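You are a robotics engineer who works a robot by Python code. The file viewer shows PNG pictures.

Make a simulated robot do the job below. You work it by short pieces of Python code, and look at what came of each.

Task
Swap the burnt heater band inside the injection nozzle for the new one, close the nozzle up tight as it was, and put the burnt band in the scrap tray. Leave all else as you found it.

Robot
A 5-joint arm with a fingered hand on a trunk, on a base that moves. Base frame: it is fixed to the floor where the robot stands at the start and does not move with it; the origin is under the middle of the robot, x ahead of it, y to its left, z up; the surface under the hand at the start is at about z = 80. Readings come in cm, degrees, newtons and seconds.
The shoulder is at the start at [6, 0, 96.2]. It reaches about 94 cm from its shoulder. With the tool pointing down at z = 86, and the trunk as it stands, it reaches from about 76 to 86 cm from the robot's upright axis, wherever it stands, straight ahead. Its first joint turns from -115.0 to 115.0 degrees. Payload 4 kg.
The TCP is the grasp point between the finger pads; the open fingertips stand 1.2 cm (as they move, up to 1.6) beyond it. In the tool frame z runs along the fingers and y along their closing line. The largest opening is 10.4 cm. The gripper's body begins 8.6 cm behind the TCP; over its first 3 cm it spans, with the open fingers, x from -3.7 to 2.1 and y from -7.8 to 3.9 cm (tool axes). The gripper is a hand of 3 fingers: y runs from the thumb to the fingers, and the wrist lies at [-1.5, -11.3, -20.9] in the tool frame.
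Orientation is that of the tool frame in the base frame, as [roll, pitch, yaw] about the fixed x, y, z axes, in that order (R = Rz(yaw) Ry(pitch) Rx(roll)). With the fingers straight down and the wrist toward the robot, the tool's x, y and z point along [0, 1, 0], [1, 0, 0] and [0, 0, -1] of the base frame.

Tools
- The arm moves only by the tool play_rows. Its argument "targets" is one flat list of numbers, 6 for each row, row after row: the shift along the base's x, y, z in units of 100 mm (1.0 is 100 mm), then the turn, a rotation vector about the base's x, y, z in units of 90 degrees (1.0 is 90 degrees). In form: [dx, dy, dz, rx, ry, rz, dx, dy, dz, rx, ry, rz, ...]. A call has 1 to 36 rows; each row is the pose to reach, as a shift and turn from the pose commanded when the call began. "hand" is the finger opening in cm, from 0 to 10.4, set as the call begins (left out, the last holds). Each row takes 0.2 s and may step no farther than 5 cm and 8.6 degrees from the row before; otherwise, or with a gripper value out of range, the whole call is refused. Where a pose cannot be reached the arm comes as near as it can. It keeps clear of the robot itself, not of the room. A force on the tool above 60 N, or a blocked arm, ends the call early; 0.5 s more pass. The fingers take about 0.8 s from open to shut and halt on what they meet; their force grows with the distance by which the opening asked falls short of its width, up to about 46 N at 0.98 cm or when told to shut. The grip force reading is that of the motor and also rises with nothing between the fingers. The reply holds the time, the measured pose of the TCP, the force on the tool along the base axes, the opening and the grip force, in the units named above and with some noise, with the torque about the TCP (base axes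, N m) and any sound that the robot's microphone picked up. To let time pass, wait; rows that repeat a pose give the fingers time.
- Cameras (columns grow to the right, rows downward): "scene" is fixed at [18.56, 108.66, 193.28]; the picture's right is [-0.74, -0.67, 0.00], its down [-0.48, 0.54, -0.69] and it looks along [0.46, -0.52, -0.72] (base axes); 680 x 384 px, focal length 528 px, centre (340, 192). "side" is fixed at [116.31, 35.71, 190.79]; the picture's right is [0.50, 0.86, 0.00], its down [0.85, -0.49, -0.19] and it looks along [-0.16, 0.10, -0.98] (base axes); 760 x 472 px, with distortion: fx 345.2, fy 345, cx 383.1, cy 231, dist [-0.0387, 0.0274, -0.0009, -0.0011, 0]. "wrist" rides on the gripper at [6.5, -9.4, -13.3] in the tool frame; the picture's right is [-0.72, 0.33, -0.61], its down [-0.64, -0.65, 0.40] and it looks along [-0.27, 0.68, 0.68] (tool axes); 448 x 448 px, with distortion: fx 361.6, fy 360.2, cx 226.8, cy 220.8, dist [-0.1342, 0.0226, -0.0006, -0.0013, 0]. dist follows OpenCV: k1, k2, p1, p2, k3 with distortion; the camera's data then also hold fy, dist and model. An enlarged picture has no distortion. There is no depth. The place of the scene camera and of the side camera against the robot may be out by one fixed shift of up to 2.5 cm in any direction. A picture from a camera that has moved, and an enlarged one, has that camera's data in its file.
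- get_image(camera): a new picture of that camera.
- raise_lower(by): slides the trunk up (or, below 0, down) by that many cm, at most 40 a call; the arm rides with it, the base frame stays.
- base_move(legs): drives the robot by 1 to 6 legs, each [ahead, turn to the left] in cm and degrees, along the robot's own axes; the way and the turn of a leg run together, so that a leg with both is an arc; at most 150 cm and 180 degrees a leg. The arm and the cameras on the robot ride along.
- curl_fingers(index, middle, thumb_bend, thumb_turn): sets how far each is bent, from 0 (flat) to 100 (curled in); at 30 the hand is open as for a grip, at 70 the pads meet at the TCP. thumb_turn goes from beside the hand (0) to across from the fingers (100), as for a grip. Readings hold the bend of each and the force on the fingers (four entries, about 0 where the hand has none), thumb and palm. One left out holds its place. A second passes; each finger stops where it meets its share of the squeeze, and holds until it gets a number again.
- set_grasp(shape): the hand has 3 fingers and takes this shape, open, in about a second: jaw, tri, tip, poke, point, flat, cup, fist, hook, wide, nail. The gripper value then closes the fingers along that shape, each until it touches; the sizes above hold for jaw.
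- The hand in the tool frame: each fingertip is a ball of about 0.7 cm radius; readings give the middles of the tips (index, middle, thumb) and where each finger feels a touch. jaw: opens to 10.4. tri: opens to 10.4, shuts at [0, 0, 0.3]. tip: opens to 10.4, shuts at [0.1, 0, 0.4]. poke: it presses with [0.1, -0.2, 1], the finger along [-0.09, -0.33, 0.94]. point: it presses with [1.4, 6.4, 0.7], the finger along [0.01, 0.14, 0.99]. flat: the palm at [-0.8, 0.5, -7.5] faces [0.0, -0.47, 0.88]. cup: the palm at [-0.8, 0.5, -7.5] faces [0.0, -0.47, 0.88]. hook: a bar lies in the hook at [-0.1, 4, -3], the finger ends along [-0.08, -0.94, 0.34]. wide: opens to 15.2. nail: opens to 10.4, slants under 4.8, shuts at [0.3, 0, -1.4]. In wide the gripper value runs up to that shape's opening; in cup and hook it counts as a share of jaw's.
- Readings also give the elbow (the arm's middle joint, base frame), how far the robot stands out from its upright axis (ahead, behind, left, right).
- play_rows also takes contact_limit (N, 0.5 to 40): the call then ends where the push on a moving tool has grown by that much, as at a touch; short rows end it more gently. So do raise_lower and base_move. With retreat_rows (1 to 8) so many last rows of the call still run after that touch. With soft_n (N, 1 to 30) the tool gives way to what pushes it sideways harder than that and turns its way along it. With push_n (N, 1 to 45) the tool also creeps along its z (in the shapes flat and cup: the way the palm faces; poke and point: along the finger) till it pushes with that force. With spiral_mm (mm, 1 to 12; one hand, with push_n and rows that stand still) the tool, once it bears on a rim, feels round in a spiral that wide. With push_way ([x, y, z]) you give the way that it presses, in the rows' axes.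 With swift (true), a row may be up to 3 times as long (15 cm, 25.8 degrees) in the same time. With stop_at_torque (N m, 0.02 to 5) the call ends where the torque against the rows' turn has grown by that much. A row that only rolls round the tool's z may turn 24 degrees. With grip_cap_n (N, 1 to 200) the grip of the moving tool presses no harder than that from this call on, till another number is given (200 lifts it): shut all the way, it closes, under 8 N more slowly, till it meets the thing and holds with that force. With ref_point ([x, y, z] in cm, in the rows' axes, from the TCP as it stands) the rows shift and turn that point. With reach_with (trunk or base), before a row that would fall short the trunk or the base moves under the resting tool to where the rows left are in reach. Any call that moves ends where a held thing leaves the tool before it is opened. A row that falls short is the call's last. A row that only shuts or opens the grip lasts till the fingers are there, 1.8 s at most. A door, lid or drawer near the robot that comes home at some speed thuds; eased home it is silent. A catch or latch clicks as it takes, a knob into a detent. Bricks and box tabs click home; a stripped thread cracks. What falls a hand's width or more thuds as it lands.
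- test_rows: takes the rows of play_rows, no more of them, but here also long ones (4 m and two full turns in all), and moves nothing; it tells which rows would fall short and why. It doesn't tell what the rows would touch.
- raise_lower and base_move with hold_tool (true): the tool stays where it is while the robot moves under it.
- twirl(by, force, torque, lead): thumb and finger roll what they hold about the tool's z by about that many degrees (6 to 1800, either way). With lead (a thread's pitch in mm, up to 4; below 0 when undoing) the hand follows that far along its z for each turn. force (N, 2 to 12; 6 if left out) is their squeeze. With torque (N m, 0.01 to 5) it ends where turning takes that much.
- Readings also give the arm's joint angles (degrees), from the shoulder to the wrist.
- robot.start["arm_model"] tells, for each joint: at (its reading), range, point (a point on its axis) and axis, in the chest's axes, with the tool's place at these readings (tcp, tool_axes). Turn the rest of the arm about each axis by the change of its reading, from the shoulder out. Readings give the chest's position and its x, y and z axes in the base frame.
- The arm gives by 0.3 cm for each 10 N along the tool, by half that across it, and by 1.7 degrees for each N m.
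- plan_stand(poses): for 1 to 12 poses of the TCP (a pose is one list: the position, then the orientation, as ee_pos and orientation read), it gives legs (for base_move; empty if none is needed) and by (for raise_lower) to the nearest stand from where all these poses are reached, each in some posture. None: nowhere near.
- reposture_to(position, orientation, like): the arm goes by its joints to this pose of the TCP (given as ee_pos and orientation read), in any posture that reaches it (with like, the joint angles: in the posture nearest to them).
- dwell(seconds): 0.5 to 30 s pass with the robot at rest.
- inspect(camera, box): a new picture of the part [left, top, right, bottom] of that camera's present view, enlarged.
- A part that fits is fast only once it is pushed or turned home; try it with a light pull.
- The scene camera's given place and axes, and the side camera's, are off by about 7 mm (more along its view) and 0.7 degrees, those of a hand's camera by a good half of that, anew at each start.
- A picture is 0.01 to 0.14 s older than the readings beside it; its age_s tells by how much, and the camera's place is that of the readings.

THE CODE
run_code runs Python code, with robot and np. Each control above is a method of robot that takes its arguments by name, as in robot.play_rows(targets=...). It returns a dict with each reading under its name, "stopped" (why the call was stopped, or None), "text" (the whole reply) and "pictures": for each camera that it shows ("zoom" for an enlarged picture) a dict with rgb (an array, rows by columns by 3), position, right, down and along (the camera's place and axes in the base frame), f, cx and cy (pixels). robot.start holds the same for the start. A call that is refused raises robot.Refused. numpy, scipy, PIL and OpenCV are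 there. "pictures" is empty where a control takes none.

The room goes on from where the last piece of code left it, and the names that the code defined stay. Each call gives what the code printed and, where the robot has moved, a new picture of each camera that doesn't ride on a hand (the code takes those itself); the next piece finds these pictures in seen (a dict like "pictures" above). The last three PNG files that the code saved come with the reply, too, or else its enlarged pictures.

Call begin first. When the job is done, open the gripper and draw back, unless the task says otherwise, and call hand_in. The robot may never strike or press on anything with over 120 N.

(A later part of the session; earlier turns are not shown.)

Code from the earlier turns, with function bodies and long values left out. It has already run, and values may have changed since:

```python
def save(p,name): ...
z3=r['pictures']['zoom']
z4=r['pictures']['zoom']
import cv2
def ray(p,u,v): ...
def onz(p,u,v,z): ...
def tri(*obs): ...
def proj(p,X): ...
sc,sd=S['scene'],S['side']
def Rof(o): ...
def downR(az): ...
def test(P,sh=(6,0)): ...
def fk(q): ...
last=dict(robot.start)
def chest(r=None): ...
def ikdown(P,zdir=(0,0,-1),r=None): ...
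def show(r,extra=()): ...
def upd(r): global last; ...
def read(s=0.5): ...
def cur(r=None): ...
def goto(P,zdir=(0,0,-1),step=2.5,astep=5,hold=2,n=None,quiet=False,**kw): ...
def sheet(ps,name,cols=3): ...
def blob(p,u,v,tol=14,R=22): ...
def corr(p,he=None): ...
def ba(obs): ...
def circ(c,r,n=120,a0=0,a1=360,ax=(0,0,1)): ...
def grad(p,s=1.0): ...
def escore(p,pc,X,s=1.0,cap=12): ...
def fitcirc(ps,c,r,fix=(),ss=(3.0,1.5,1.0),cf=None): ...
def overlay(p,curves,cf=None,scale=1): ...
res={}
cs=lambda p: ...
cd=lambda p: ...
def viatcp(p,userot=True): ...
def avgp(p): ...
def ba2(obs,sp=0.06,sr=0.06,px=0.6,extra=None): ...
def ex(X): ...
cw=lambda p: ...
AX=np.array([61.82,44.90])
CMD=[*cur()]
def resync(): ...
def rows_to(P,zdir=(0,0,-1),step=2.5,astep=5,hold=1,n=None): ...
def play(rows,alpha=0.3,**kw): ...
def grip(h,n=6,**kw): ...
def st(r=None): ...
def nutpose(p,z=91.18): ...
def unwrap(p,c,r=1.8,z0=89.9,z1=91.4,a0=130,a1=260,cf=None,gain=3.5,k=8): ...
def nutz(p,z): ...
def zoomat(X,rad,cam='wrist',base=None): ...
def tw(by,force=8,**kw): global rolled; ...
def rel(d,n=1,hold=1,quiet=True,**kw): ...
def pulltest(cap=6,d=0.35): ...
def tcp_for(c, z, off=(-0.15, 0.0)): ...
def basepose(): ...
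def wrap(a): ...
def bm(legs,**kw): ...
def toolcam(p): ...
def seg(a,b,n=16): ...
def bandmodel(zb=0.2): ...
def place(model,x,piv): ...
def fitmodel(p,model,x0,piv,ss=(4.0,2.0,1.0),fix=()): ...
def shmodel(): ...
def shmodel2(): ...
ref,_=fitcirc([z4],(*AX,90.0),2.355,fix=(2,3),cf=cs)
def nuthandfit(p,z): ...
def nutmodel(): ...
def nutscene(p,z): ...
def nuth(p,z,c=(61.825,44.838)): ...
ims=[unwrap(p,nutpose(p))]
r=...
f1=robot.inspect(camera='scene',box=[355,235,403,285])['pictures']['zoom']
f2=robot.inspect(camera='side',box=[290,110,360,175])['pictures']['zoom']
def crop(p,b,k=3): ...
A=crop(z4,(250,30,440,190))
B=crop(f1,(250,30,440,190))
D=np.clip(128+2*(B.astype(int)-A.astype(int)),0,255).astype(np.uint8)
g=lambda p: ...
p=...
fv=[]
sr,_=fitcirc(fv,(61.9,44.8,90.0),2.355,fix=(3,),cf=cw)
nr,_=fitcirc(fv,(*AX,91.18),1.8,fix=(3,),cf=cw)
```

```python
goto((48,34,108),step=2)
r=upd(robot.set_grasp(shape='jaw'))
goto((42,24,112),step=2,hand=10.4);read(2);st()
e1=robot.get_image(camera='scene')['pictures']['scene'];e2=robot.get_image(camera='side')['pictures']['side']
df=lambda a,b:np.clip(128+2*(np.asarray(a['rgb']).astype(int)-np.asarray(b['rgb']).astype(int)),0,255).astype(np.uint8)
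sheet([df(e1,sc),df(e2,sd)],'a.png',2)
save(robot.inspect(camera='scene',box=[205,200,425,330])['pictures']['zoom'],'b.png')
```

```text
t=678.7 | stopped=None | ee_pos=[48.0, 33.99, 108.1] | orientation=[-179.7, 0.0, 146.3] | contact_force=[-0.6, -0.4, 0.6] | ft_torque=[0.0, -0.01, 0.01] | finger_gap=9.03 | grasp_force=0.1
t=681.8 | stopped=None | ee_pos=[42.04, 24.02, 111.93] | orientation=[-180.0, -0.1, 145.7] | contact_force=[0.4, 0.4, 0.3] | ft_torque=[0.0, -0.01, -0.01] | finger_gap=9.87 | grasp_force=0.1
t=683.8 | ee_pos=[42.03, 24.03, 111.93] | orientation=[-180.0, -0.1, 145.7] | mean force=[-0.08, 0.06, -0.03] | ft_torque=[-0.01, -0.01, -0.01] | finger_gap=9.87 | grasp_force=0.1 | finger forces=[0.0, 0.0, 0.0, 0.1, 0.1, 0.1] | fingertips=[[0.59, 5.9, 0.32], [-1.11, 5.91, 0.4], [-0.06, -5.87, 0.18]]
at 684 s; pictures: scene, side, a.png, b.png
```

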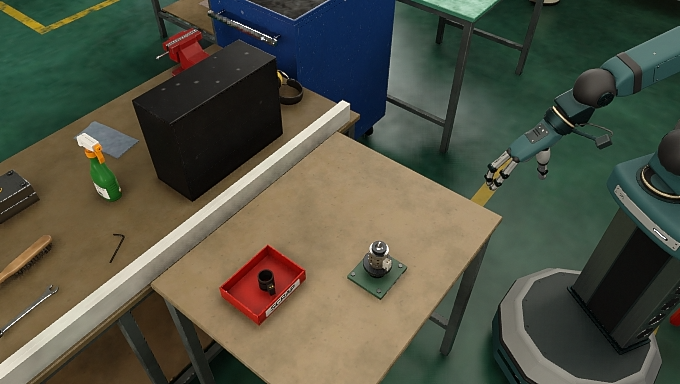

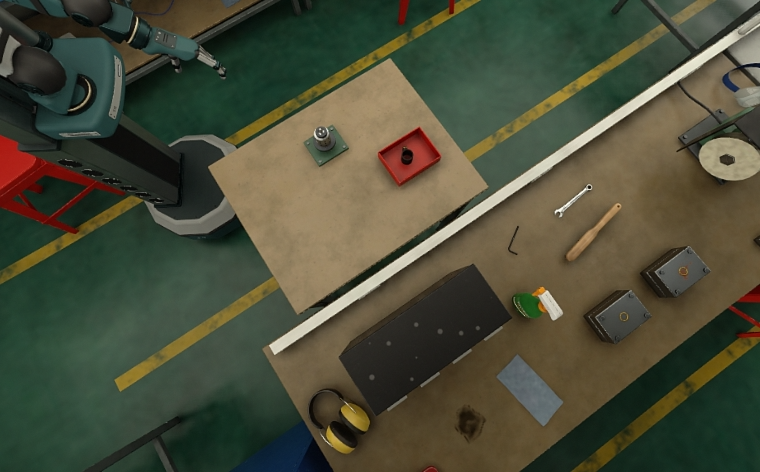

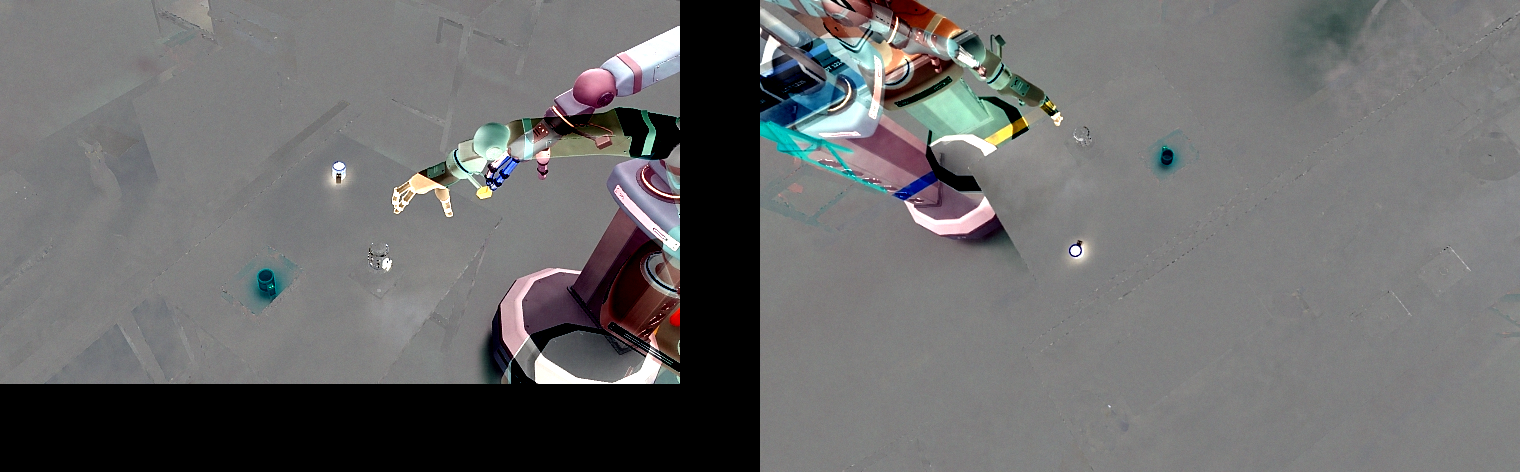

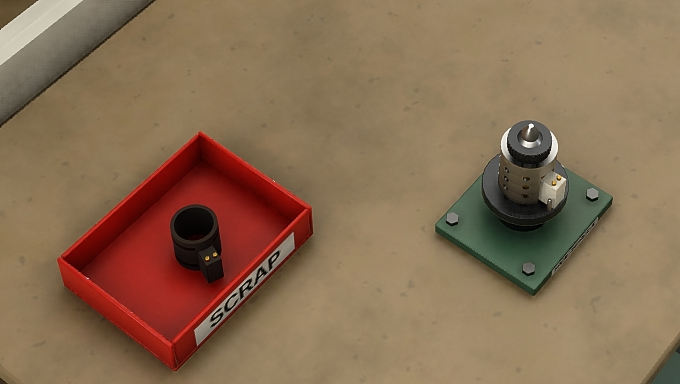

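Request:
hand_in()

```text
Handed in.
```

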